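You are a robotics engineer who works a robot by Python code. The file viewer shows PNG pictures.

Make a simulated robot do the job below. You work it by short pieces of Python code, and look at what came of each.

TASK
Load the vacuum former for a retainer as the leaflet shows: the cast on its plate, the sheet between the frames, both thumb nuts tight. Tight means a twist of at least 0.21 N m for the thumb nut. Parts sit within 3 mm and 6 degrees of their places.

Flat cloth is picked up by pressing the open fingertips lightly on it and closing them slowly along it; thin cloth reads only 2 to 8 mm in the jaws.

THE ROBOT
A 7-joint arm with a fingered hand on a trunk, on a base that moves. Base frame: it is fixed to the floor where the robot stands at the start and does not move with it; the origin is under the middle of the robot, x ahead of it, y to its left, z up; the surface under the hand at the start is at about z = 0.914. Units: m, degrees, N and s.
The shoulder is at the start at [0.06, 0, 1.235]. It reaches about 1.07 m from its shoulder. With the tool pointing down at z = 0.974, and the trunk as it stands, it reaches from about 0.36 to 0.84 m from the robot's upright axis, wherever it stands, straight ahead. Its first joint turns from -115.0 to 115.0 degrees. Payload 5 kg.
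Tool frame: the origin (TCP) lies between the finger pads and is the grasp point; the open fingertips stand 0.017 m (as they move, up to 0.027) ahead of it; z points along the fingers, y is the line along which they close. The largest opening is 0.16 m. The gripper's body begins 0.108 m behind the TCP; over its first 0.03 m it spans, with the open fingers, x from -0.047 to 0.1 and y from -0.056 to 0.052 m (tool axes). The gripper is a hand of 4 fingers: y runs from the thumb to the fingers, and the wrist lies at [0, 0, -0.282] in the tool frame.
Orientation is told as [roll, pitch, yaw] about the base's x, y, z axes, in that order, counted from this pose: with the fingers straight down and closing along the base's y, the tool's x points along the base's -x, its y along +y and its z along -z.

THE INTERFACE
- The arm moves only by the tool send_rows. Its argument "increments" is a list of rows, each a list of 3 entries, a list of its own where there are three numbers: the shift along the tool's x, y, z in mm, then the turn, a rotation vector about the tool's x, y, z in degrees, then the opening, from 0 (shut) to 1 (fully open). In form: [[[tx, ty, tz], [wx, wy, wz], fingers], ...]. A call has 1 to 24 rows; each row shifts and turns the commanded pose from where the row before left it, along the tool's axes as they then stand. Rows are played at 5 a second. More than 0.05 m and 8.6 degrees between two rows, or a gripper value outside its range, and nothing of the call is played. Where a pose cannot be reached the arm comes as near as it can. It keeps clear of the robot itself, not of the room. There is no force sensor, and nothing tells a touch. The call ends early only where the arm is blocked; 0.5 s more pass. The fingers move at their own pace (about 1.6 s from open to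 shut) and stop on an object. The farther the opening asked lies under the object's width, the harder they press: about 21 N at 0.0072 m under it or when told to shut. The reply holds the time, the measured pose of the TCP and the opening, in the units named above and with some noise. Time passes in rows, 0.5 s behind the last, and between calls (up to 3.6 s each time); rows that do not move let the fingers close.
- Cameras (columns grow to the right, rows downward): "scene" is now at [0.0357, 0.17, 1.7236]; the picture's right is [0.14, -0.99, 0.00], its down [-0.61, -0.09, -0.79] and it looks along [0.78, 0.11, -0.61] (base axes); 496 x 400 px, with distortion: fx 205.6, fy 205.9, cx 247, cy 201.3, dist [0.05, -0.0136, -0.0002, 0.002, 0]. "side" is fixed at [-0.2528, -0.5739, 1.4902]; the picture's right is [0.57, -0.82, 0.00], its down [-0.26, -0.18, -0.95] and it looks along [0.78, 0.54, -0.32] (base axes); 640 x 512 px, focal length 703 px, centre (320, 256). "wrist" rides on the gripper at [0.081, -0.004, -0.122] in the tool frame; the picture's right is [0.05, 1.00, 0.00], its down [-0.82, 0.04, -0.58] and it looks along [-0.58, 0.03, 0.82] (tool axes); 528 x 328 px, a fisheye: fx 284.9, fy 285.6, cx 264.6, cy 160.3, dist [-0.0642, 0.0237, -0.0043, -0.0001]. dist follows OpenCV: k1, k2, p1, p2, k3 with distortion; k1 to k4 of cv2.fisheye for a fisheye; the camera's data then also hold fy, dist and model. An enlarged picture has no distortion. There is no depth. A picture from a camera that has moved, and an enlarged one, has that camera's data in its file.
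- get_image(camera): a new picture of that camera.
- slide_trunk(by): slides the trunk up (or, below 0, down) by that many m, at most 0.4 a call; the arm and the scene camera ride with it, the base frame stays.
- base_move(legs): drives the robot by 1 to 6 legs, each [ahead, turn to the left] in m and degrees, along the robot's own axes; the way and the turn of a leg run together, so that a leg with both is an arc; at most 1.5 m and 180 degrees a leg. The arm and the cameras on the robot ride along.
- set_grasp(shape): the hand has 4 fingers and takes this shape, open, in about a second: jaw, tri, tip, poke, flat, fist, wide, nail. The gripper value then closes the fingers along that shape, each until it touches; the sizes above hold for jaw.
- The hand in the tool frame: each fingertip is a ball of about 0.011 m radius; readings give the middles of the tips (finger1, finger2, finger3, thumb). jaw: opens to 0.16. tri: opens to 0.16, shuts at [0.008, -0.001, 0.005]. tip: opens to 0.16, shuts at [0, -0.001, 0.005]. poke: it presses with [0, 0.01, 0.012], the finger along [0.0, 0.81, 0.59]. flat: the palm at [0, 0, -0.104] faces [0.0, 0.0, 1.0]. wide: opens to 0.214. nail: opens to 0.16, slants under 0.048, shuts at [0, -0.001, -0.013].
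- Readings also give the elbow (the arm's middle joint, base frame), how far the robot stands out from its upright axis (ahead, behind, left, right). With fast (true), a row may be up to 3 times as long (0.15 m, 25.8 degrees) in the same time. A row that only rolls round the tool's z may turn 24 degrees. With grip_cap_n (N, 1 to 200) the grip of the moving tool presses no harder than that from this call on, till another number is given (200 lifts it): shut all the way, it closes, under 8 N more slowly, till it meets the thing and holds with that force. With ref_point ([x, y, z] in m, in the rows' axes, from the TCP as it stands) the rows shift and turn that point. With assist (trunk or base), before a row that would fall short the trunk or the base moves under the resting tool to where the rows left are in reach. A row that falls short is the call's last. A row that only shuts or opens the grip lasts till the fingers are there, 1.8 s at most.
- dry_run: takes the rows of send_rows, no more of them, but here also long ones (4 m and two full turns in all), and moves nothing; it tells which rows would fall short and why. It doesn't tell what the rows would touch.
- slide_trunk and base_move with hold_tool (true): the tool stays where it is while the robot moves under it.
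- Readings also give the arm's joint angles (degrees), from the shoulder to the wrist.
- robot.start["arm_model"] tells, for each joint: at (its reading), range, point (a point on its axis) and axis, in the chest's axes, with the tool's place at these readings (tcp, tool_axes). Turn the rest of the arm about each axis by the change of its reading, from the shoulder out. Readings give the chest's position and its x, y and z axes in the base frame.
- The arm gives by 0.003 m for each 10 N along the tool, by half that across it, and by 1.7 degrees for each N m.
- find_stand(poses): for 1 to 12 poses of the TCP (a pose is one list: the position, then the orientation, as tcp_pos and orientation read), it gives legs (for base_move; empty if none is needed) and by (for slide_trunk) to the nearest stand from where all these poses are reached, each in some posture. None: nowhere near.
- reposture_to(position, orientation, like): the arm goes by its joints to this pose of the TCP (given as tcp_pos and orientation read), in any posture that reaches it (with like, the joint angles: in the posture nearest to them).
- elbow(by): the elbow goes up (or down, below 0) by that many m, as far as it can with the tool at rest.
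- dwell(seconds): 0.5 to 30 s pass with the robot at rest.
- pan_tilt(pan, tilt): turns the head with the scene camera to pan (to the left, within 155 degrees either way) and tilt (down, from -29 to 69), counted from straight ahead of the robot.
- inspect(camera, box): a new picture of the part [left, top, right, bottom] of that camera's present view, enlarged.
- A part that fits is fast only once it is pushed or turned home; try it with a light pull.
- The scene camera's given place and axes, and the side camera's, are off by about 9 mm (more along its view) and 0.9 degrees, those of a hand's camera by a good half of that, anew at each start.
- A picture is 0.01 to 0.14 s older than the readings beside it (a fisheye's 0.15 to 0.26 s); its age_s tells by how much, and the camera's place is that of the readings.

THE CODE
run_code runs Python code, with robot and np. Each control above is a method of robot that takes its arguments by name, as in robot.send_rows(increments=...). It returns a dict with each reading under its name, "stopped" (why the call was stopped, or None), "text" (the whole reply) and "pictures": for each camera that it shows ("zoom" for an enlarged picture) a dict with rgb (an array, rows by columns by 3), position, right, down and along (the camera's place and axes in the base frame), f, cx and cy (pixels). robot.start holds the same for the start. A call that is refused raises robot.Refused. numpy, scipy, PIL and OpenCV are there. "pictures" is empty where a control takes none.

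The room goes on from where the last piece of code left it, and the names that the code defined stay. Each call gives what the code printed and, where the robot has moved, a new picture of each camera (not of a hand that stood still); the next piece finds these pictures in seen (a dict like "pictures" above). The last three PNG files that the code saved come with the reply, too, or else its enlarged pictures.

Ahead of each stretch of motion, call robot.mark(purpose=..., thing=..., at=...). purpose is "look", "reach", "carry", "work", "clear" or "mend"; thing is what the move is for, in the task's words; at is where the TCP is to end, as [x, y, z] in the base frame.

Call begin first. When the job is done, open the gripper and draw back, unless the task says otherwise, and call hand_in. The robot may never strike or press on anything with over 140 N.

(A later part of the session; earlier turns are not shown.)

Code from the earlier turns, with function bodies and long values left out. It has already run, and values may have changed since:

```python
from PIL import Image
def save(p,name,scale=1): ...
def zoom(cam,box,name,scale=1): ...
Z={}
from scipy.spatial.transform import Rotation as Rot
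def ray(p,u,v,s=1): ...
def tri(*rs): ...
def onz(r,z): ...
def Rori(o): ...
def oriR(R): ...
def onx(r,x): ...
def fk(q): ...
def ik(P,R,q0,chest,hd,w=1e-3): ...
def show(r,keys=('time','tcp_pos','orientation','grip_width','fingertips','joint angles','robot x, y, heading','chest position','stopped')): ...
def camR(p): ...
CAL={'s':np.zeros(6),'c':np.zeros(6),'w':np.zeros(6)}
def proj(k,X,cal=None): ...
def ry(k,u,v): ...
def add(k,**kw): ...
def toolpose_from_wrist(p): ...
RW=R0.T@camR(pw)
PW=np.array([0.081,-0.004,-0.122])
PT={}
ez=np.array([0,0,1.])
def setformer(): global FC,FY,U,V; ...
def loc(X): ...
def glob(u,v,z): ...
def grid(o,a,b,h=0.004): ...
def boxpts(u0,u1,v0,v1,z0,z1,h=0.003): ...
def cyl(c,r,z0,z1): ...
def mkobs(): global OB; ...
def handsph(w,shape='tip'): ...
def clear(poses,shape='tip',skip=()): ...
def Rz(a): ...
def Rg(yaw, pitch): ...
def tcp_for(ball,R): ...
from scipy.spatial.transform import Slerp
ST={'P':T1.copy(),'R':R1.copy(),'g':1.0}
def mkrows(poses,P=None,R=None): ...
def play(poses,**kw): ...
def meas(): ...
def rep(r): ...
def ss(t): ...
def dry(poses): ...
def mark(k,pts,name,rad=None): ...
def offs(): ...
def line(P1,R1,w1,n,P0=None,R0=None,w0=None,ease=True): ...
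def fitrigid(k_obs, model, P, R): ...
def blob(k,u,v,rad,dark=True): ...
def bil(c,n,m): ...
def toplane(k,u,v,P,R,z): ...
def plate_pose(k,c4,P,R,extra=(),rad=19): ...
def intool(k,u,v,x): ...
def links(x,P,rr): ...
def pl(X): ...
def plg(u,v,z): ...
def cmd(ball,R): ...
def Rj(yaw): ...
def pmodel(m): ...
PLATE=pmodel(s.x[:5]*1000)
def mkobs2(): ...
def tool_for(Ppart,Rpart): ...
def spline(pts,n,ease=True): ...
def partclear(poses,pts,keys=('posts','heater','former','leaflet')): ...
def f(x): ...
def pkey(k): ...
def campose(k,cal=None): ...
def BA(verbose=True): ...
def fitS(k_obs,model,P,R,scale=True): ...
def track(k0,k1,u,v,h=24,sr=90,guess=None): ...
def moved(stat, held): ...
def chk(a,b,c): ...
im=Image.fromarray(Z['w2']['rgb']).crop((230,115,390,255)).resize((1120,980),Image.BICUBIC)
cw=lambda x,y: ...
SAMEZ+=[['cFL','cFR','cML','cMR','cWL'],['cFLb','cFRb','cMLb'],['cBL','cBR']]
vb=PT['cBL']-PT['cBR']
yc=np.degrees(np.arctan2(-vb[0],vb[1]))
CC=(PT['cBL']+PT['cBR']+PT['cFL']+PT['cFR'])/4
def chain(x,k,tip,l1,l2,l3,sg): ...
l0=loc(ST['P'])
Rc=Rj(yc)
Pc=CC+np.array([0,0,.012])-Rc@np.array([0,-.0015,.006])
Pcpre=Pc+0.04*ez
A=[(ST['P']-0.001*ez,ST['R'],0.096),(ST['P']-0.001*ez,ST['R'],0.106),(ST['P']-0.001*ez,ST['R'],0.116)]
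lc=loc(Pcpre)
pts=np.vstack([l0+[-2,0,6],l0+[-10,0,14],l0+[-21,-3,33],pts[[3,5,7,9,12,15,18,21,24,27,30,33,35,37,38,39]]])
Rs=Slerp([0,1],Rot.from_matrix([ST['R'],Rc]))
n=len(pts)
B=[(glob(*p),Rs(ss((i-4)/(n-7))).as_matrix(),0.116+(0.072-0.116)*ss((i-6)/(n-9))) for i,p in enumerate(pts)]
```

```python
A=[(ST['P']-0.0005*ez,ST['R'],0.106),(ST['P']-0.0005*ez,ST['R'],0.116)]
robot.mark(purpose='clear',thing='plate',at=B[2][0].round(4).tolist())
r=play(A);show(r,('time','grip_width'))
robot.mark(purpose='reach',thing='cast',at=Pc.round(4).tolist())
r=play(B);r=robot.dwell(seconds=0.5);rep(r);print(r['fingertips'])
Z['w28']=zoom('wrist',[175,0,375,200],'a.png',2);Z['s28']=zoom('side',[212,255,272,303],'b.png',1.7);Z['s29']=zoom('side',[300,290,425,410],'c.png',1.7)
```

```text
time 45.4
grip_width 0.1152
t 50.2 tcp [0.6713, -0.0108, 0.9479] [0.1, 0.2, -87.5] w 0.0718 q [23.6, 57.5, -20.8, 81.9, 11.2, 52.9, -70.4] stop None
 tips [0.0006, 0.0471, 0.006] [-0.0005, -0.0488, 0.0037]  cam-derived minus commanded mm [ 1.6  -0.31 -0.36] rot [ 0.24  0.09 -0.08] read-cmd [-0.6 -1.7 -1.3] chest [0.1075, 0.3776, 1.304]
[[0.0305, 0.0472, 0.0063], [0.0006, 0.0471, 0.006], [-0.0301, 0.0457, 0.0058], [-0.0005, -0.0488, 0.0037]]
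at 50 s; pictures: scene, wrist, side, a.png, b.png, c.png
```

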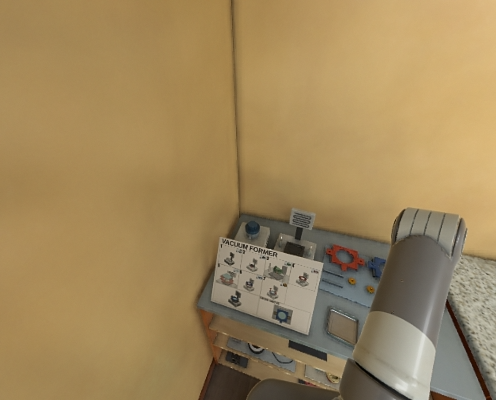

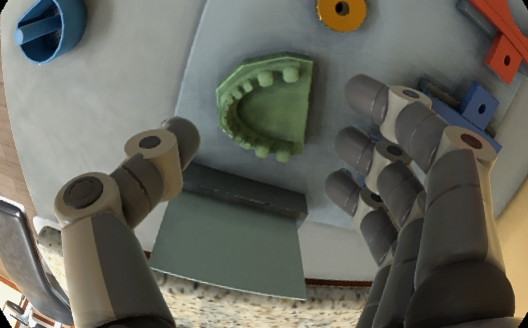

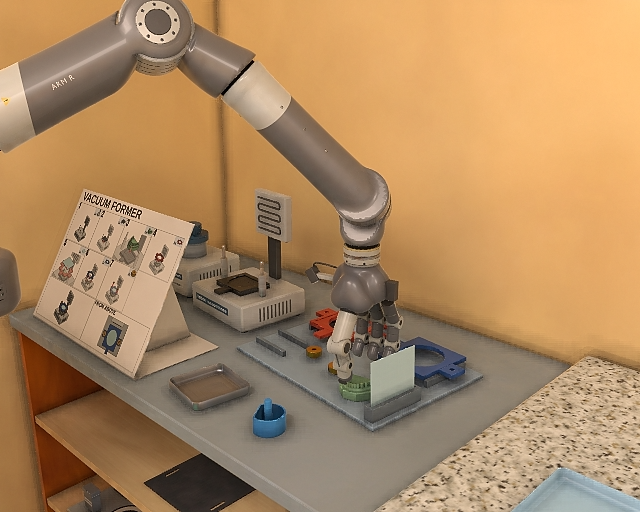

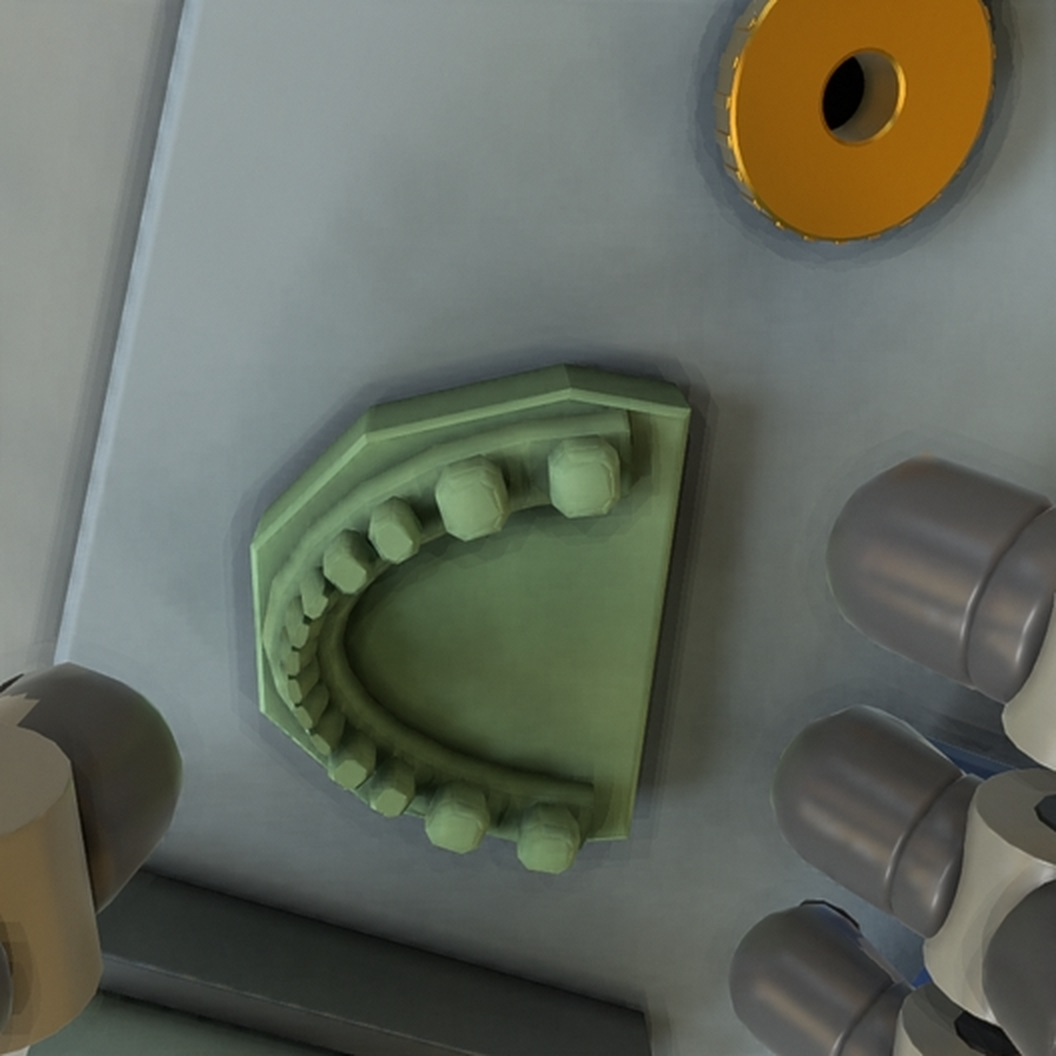

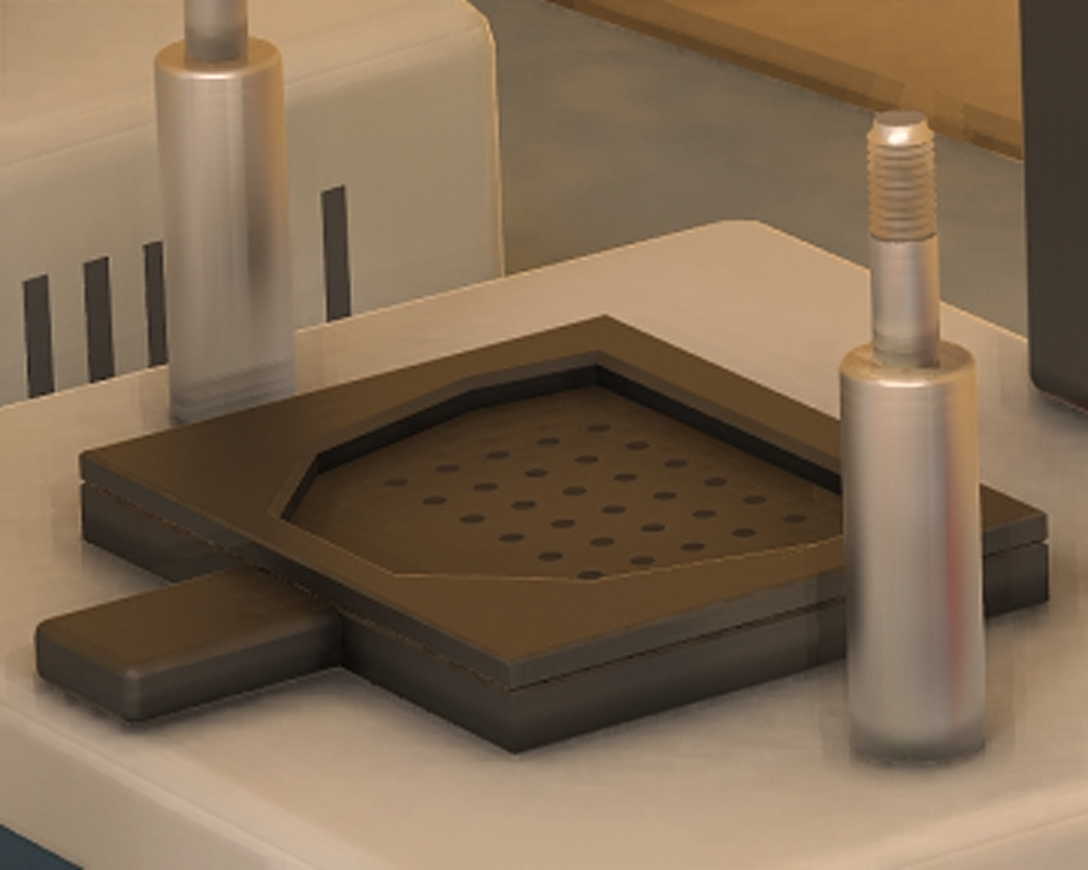

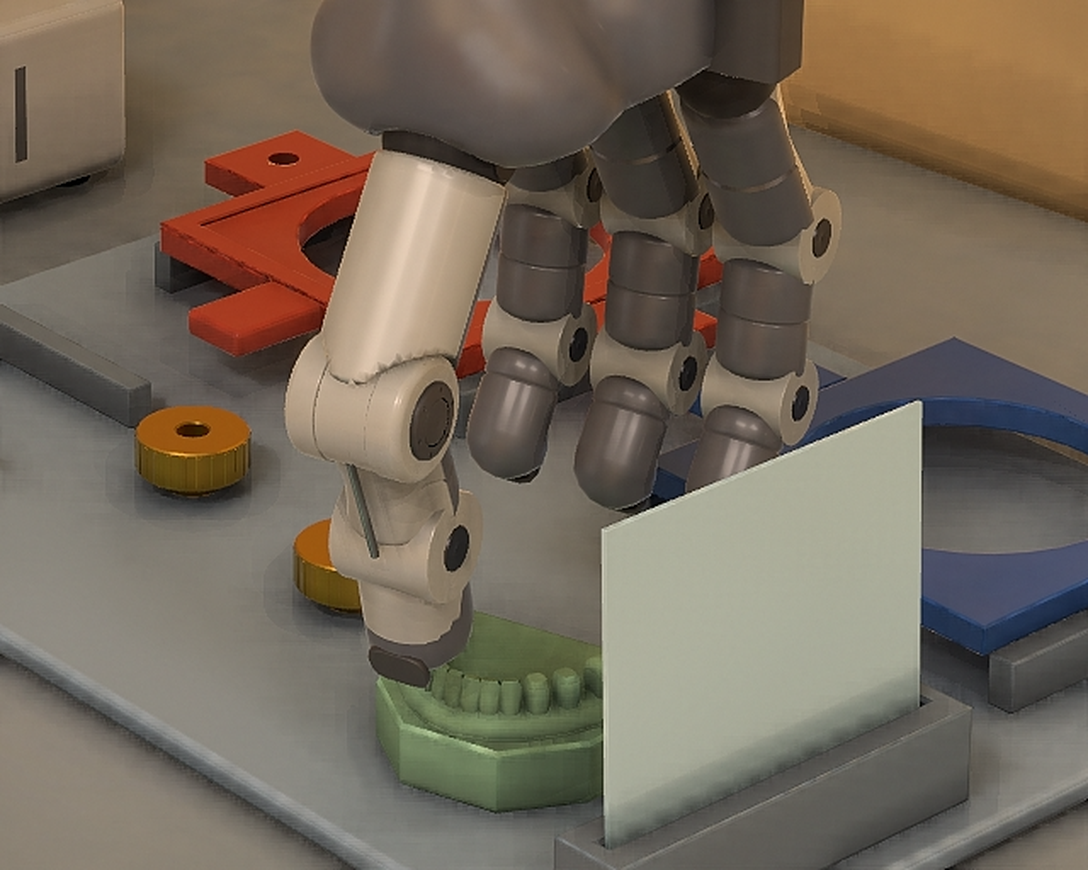

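```python
Pq,Rq,sc,res=fitS([('s28','FL',606,315),('s28','NR',510,662),('s28','FR',1046,512),('s28','NL',80,453),('s28',(0,4),396,482),('s28',(0,0),599,428),('s28',(4,4),550,556),('s28',(5,0),795,519)],PLATE,glob(0,0,12),Rz(FY),False)
print('plate seen from side',[(proj('s28',glob(0,0,12)+Rz(FY)@np.array(PLATE[n])/1000)).round(0) for n in('FL','NR','FR','NL')])
Z['w29']=zoom('wrist',[140,150,330,320],'a.png',2);Z['w30']=zoom('wrist',[360,0,528,180],'b.png',2)
```

```text
plate seen from side [array([609., 311.]), array([510., 658.]), array([1046.,  508.]), array([ 83., 449.])]
at 50 s; pictures: a.png, b.png
```

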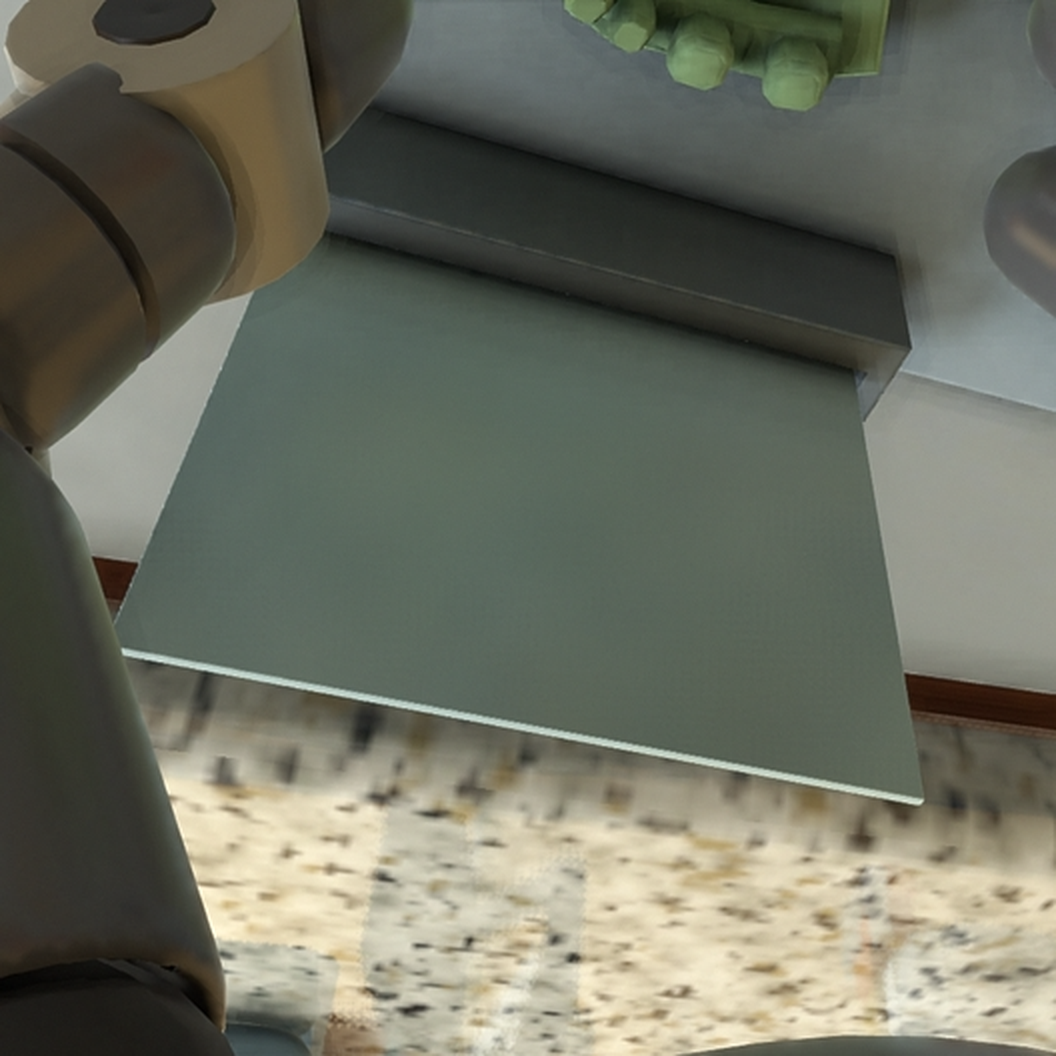

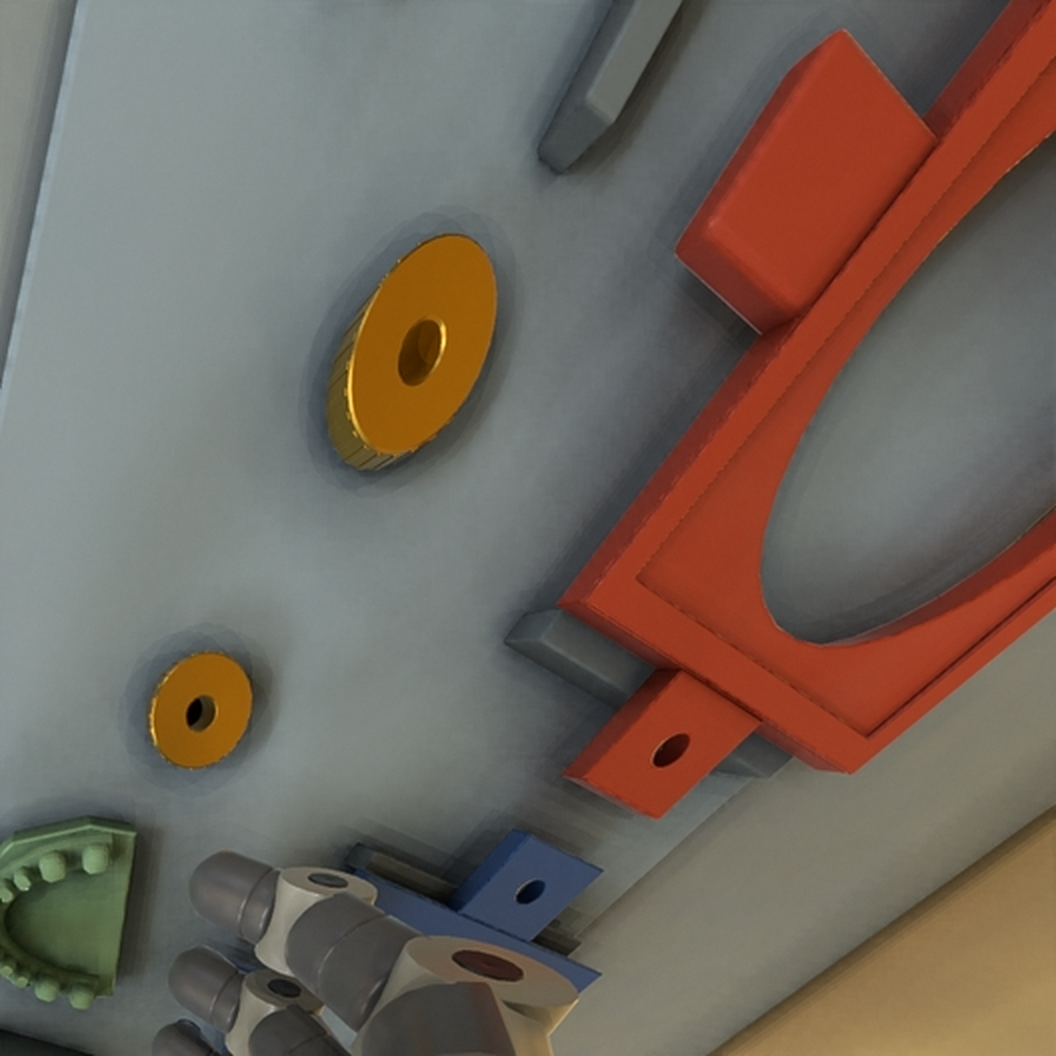

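```python
add('w28',cFL=(251,545),cFR=(261,710),cML=(365,433),cWL=(570,389),cBL=(691,409),cBR=(631,838),nut2=(865,96),cMLb=(373,405))
add('w29',sheetFT=(922,801));add('w30',nut1=(423,352),nut2=(201,713),redHR=(672,750),bluHL=(530,891),redFR=(851,772))
BA();setformer();mkobs2()
def setcast():
    global yc,CC,CAST
    vb=PT['cBL']-PT['cBR']+PT['cFL']-PT['cFR'];yc=np.degrees(np.arctan2(-vb[0],vb[1]));CC=(PT['cBL']+PT['cBR']+PT['cFL']+PT['cFR'])/4;CC[2]=PT['cFLb'][2]
    CAST={n:Rz(yc).T@(PT[n]-CC)*1000 for n in ['cFL','cFR','cML','cMR','cWL','cBL','cBR','cFLb','cFRb','cMLb']}
setcast();print(CC,yc,CAST)
def truetool(k):
    # tool pose seen through the wrist camera's adjusted pose
    o,R=campose(k);Rn=R@Rot.from_rotvec(CAL['w'][3:]).as_matrix().T;p=o-Rn@CAL['w'][:3];Rt=Rn@RW.T;return p-Rt@PW,Rt
Tm,Rm=truetool('w28');print(Tm-meas()[0],oriR(Rm))
print(intool('w30',329,880,.0435),intool('w30',488,965,.044))
for p in [(822,237),(800,403)]:
    o,d=ry('s29',*p);o=Rm.T@(o-Tm);d=Rm.T@d;print(o+d*(-.0435-o[0])/d[0])
print(chain(0,(.036,-.109),(.047,.006),.061,.04,.028,1)[[7,14]])
print([loc(PT[n]).round(1) for n in('heatTL','heatTR','heatBR','coil')])
mark('s29',np.array(r['fingertips'])@Rm.T+Tm,'a.png',.011)
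```

```text
s [ 4.1229 -3.8574  1.6108] [ 0.3465 -0.4431  0.0396]
c [  6.7637  -3.9485 -13.7344] [-0.5033 -0.5087 -0.0695]
w [-2.7247  3.974   0.9058] [0.2191 0.1336 0.3181]
rms 1.9985176657354455 [('plNL', 'c2', array([ 1.1, -3.8])), ('baseR', 's1', array([1.2, 4.6])), ('bluNL', 'w17', array([3.4, 1.4]))]
pose errs [[0.0, -0.1, 0.1, 0.4, -0.2, 0.0], [-0.0, -0.0, -0.1, -0.4, -0.1, 0.0], [0.0, 0.1, -0.0, -0.3, 0.0, -0.1], [0.1, 0.2, -0.0, -0.0, 1.0, 0.0], [-0.0, -0.3, -0.4, -0.0, -1.2, 2.5], [-0.2, -0.1, 0.2, -0.2, 0.4, 0.7], [-0.1, 0.4, 0.1, -0.1, -2.6, 7.5], [-0.5, 2.2, -1.3, 0.3, 6.6, -5.8], [1.0, -0.4, 0.8, 1.2, -0.0, -1.3], [-0.0, -0.5, 0.2, -0.8, -0.8, -1.2]]
[ 0.6707 -0.0093  0.8913] 2.898827275309893 {'cFL': array([-29.4763,  13.2459,  13.9086]), 'cFR': array([-29.4033, -12.5182,  14.0088]), 'cML': array([-13.5227,  29.2254,  13.8961]), 'cMR': array([-13.5114, -28.4783,  13.8121]), 'cWL': array([13.2574, 36.0091, 13.8417]), 'cBL': array([29.4763, 33.7477, 13.2701]), 'cBR': array([ 29.4033, -34.4754,  13.1849]), 'cFLb': array([-29.7352,  13.0702,   0.    ]), 'cFRb': array([-29.5915, -13.0538,  -0.0065]), 'cMLb': array([-13.3839,  29.0965,  -0.1973])}
[-0.0001 -0.0001 -0.0002] [ -0.0397   0.2382 -87.5551]
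[ 0.0435  0.0568 -0.0241] [ 0.044   0.0627 -0.0613]
[-0.0435  0.0651 -0.0587]
[-0.0435  0.0567 -0.0189]
[[ 0.      0.0696 -0.0581]
 [ 0.      0.0553 -0.0208]]
[array([ 77.7,  55.2, 197.7]), array([ 78.6, -54.6, 196.2]), array([ 79.3, -54.1,  98.7]), array([ 74.2,  39.6, 184.1])]
at 50 s; pictures: a.png
```

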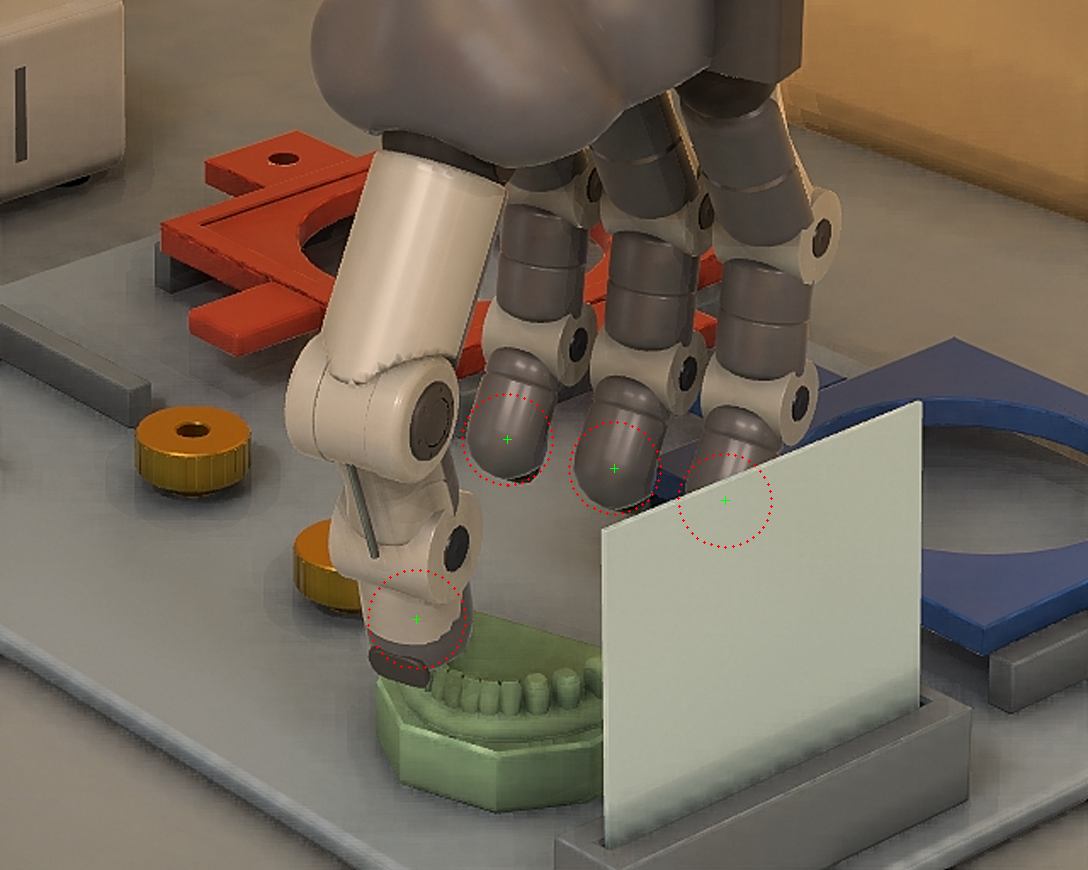

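```python
def chain(x,k,tip,l1,l2,l3,sg):
    a=abs(tip[0]);T=[.011,.026,.047,.061,.073,.091]
    py=np.interp(a,T,[.046,.054,.064,.071,.072,.072]);pz=np.interp(a,T,[-.051,-.055,-.060,-.060,-.060,-.060]);dy=np.interp(a,T,[.024,.039,.057,.069,.074,.085])
    P=[np.array(k),np.array([sg*(py+(.001 if sg<0 else 0)),pz]),np.array([sg*dy,-.021]),np.array(tip)];out=[]
    for i in range(3):
        for t in np.linspace(0,1,7): out.append([x,*(P[i]*(1-t)+P[i+1]*t)])
    return np.array(out)
def lean(yaw,a): return Rz(yaw)@Rot.from_euler('y',-a,degrees=True).as_matrix()@Rj(0)
Rc=lean(yc,0.8);Pc=CC+np.array([0,0,.0126])-Rc@np.array([0,0,.005])
dP,dR=Tm-ST['P'],Rm@ST['R'].T
poses=line(Pc-dP,dR.T@Rc,0.069,6)
r=play(poses);r=robot.dwell(seconds=0.5);rep(r);print(r['fingertips'])
Z['w31']=zoom('wrist',[160,40,400,240],'a.png',2);Z['s30']=zoom('side',[320,345,400,410],'b.png',1.7)
```

```text
t 52.2 tcp [0.6689, -0.0091, 0.9072] [1.1, -0.1, -87.0] w 0.0701 q [25.1, 60.5, -18.6, 82.5, 14.0, 47.0, -70.5] stop None
 tips [0.0001, 0.0446, 0.0065] [-0.0005, -0.0477, 0.0038]  cam-derived minus commanded mm [ 0.52  0.05 -0.32] rot [ 0.1  -0.13 -0.16] read-cmd [-0.2 -0.1 -2.3] chest [0.1074, 0.3777, 1.304]
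[[0.0302, 0.0445, 0.0072], [0.0001, 0.0446, 0.0065], [-0.0303, 0.0447, 0.0061], [-0.0005, -0.0477, 0.0038]]
at 52 s; pictures: scene, wrist, side, a.png, b.png
```

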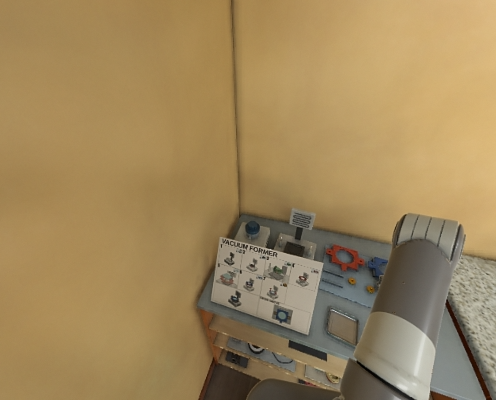

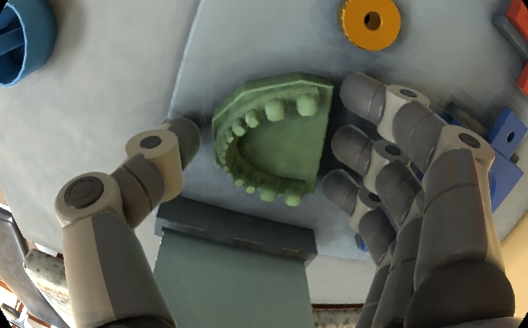

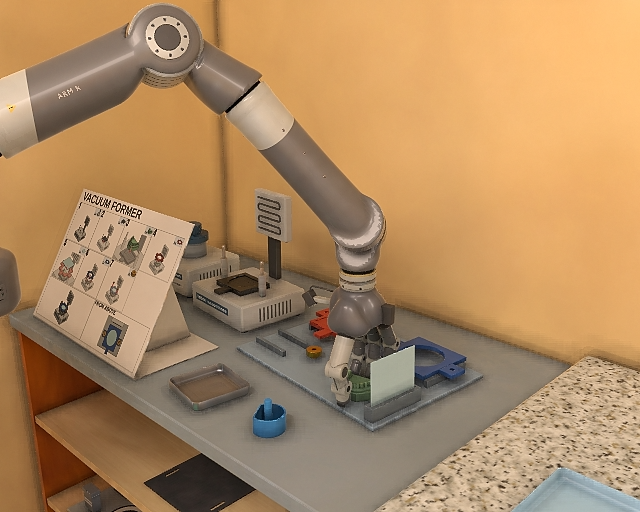

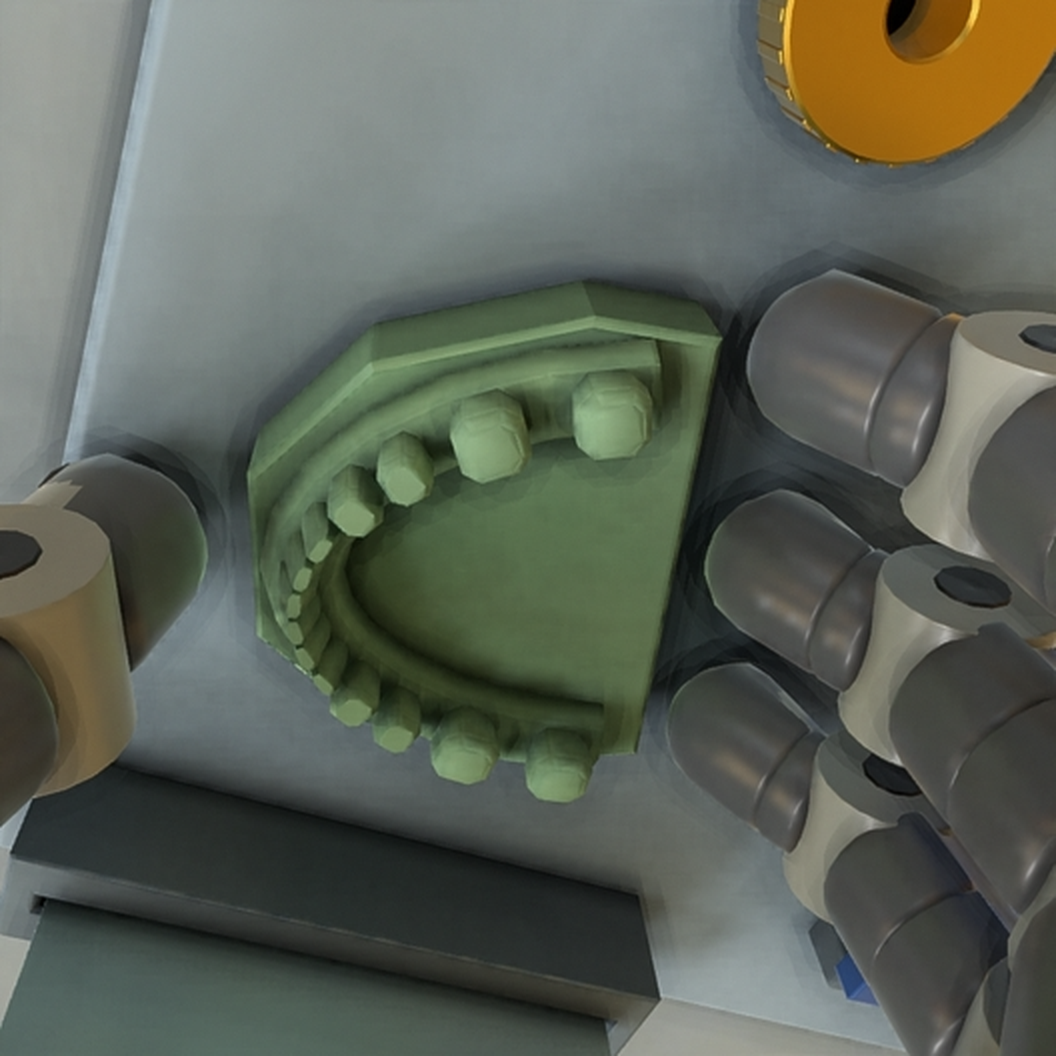

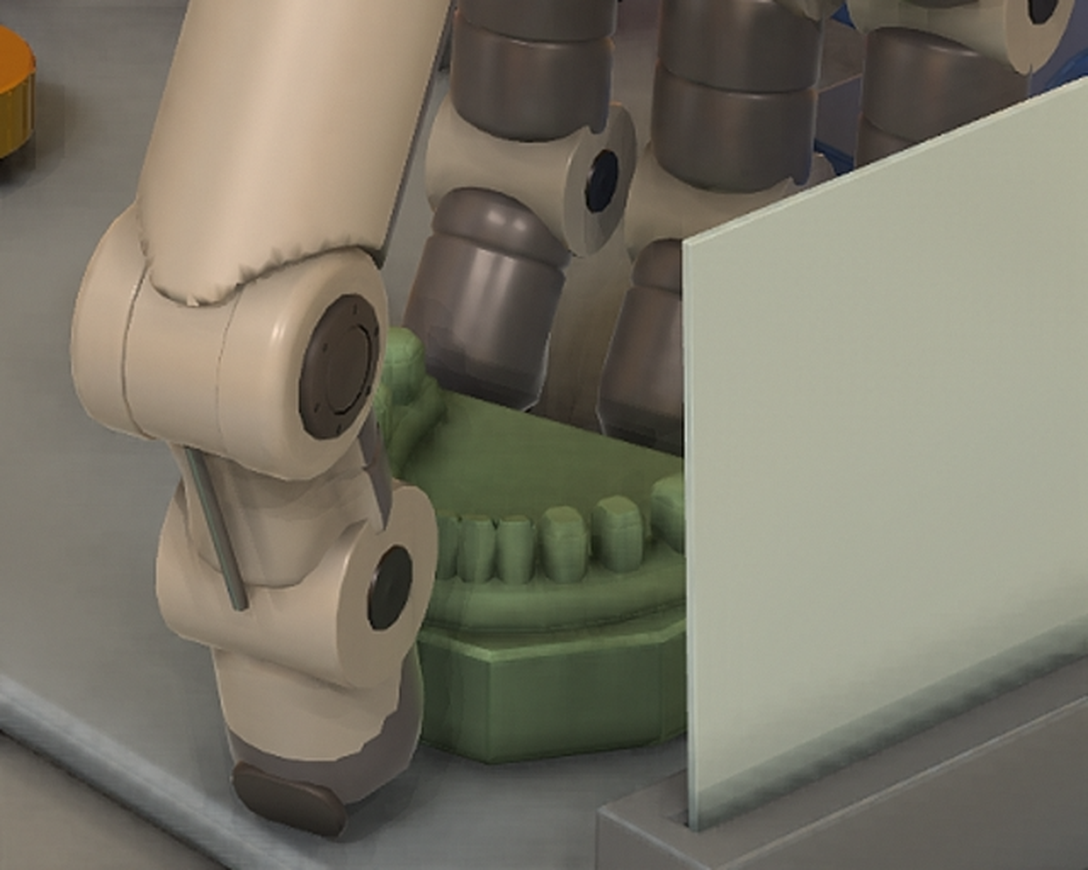

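```python
for n in('cBL','cBR'): CAST[n][2]=13.6
cob=[('cFL',248,473),('cFR',257,635),('cML',373,362),('cWL',591,316),('cBL',722,338),('cBR',638,752),('cMLb',376,324)]
P11,R11,sc,res=fitS([('w31',)+c for c in cob],CAST,CC,Rz(yc),False);Tm,Rm=meas()
print(P11,Rot.from_matrix(R11).as_euler('xyz',degrees=True),res.round(1));h=(np.array(r['fingertips'])@Rm.T+Tm-P11)@R11*1000;print(h)
if 10.5<h[:3,2].mean()<13.2:
    r=play([(ST['P'],ST['R'],0.048)]*3);rep(r);print(r['fingertips'])
    robot.mark(purpose='carry',thing='cast',at=glob(0,0,28).round(4).tolist())
    r=play(line(ST['P']+0.05*ez+0.012*V,Rz(-3)@ST['R'],0.048,5));rep(r);print(r['fingertips'])
    Z['w32']=zoom('wrist',[160,40,400,240],'a.png',2);Z['s31']=zoom('side',[315,320,395,385],'b.png',1.7)
```

```text
[ 0.6703 -0.0103  0.8919] [-0.1347  0.389   2.784 ] [ 0.3  1.1  2.  -0.6 -1.8 -0.5  2.3 -0.4 -1.   0.1 -1.1  0.9 -0.8 -0.6 -0. ]
[[ 43.8421  31.6081  11.1732]
 [ 43.9581   1.5084  11.8817]
 [ 44.0816 -28.8914  12.2904]
 [-48.3793   0.8081  12.3872]]
t 53.6 tcp [0.669, -0.0091, 0.9068] [1.0, -0.1, -87.0] w 0.0546 q [25.0, 60.6, -18.7, 82.4, 13.9, 47.1, -70.5] stop None
 tips [-0.0002, 0.0379, 0.0062] [0.0001, -0.039, 0.0037]  cam-derived minus commanded mm [ 0.65  0.   -0.67] rot [ 0.12 -0.04 -0.14] read-cmd [-0.1 -0.1 -2.7] chest [0.1075, 0.3776, 1.304]
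[[0.0302, 0.0384, 0.0074], [-0.0002, 0.0379, 0.0062], [-0.0299, 0.0378, 0.0055], [0.0001, -0.039, 0.0037]]
t 55.1 tcp [0.6729, 0.0037, 0.9586] [0.7, -0.3, -90.0] w 0.0546 q [21.1, 55.2, -22.2, 85.3, 13.3, 51.3, -68.0] stop None
 tips [-0.0002, 0.0379, 0.0062] [0.0001, -0.039, 0.0037]  cam-derived minus commanded mm [1.53 3.41 0.15] rot [-0.12  0.18  0.08] read-cmd [ 0.7  1.1 -0.9] chest [0.1091, 0.3781, 1.3032]
[[0.0305, 0.0371, 0.0056], [-0.0002, 0.0379, 0.0062], [-0.0299, 0.0378, 0.0055], [0.0001, -0.039, 0.0037]]
at 55 s; pictures: scene, wrist, side, a.png, b.png
```

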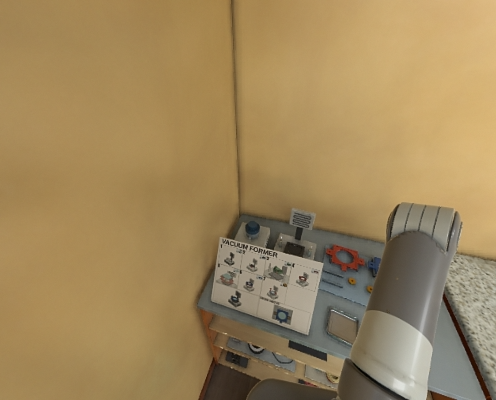

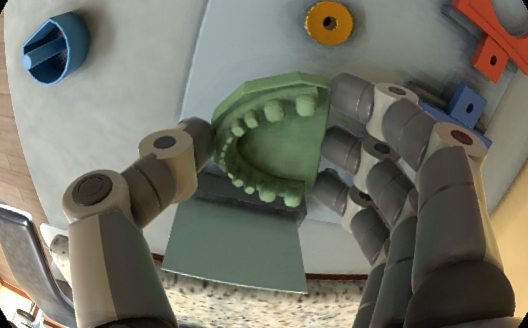

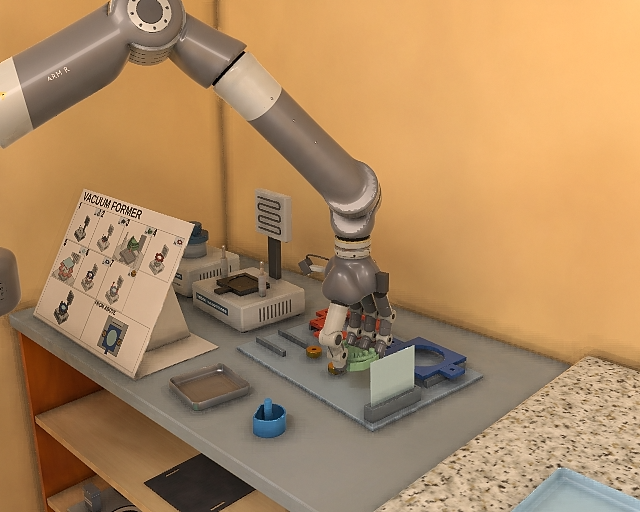

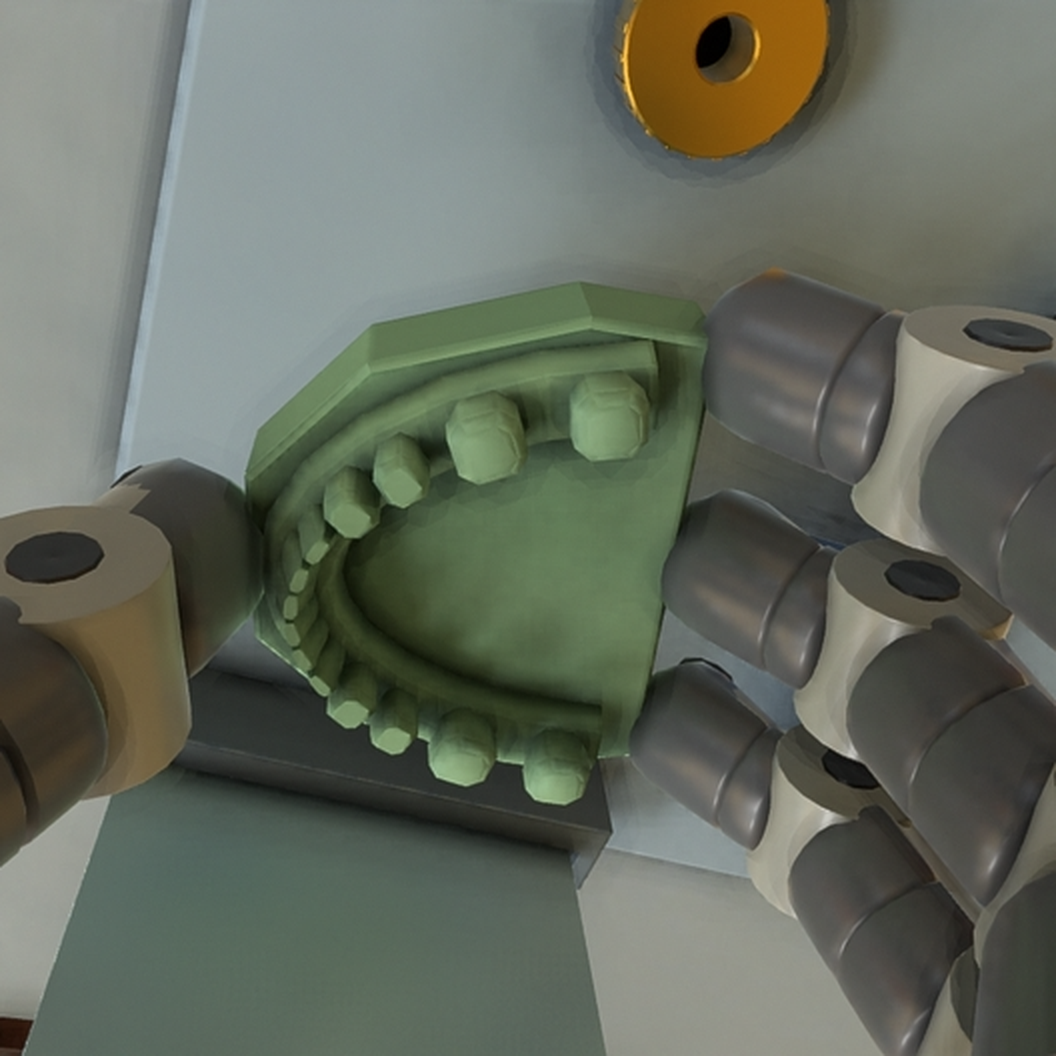

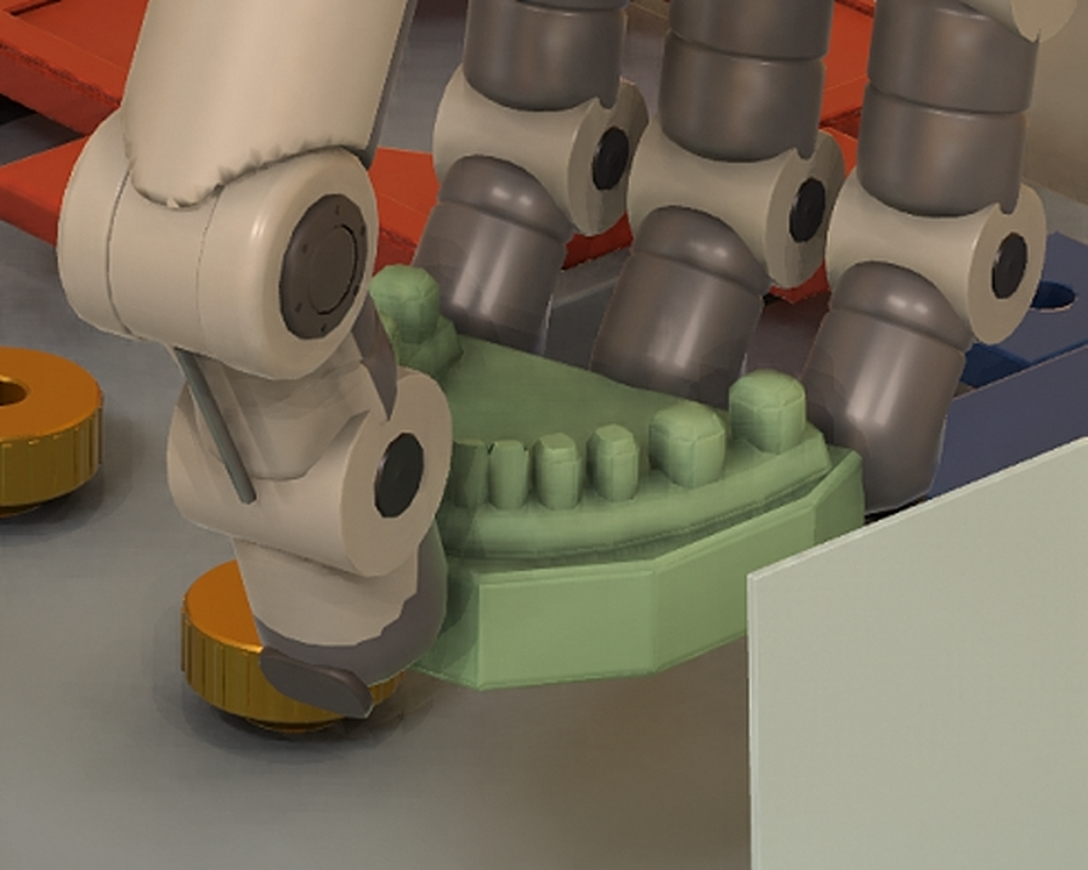

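```python
cob2=[('cFL',245,474),('cFR',254,637),('cML',371,363),('cWL',588,318),('cMLb',372,325)]
mol=[('m1',612,415),('m2',489,437),('m3',463,753),('m4',558,773),('m5',405,475),('m6',352,700)]
Tm,Rm=meas()
for n,u,v in mol: CAST[n]=toplane('w31',u,v,P11,R11,27)
cob2+=[(n,)+track('w31','w32',u,v,36,20)[:2] for n,u,v in mol]
T31,R31=toolpose_from_wrist(Z['w31'])
P12,R12,sc,res=fitS([('w32',)+c for c in cob2],CAST,Tm+Rm@R31.T@(P11-T31),Rm@R31.T@R11,False)
print(Rot.from_matrix(R12).as_euler('xyz',degrees=True),res.round(1));print((np.array(r['fingertips'])@Rm.T+Tm-P12)@R12*1000)
INH=(Rm.T@(P12-Tm),Rm.T@R12)
Pe,Re=tool_for(glob(-1.55,0,16),Rz(FY));le=loc(Pe);print(le,oriR(Re))
dP=np.array([.0005,.0005,.001]);dR=Rot.from_rotvec(np.radians([.23,-.1,0])).as_matrix()
l0=loc(ST['P'])
pts,t=spline([l0,[-56,-380,62],[-50,-250,105],[-42,-125,120],[-36,-70,121],[-30,-18,112],[le[0]-15,le[1],72],[le[0]-8,le[1],48],le],24)
Rs=Slerp([0,1],Rot.from_matrix([ST['R'],dR.T@Re]))
poses=[(glob(*p)-dP*tt,Rs(ss(tt*1.5)).as_matrix(),0.048) for p,tt in zip(pts,t)]
c=clear([(p,R,.056) for p,R,w in poses],'jaw');print(c)
castpts=grid(np.array([-.03,-.036,0]),np.array([.06,0,0]),np.array([0,.072,0]),.004);print(partclear(poses,castpts));print(max(np.linalg.norm(a[0]) for a in mkrows(poses)))
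if min(v[0] for v in c.values())>2:
    r=play(poses);r=robot.dwell(seconds=0.5);rep(r);print(r['fingertips'])
    Z['w33']=zoom('wrist',[160,40,400,240],'a.png',2);Z['s32']=zoom('side',[205,240,285,304],'b.png',1.7);Z['w34']=zoom('wrist',[220,205,340,325],'c.png',2);Z['w35']=zoom('wrist',[120,0,410,290],'x.png',2)
```

```text
[-0.6769  0.9354 -0.0203] [ 0.8  1.7  2.5 -0.9 -2.6  0.1  1.5 -0.9  0.2  0.6 -0.1 -0.6  1.  -0.1 -0.9 -0.3 -1.1 -0.7  0.8 -0.5 -2.4  1.7 -0. ]
[[ 36.7624  32.2863  13.1508]
 [ 37.6338   1.5914  12.4045]
 [ 37.5677 -28.1121  12.9382]
 [-39.3064   1.7514  12.7676]]
[-1.9741  1.6949 33.5496] [   1.5929    0.3149 -104.9055]
{'leaflet': (np.float64(54.9), 13, (0, -62, -58)), 'heater': (np.float64(6.7), 23, (-30, 60, -58)), 'posts': (np.float64(24.2), 17, (-30, 38, 6)), 'former': (np.float64(16.0), 23, (0, -40, 4)), 'sheet': (np.float64(62.6), 0, (-30, 47, -16))}
{'posts': (np.float64(20.6), 17), 'heater': (np.float64(53.9), 23), 'former': (np.float64(14.9), 23), 'leaflet': (np.float64(90.8), 12)}
29.190859408383304
t 60.9 tcp [0.8434, 0.3989, 0.979] [1.6, 0.3, -104.8] w 0.0546 q [-18.4, 59.5, -26.9, 74.3, 13.5, 60.1, -16.8] stop None
 tips [-0.0002, 0.0379, 0.0062] [0.0001, -0.039, 0.0037]  cam-derived minus commanded mm [ 2.49 -0.09  2.63] rot [0.29 0.02 0.04] read-cmd [ 0.8 -2.2  1.7] chest [0.1078, 0.379, 1.3037]
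[[0.0305, 0.0371, 0.0056], [-0.0002, 0.0379, 0.0062], [-0.0299, 0.0378, 0.0055], [0.0001, -0.039, 0.0037]]
at 61 s; pictures: scene, wrist, side, b.png, c.png, x.png
```

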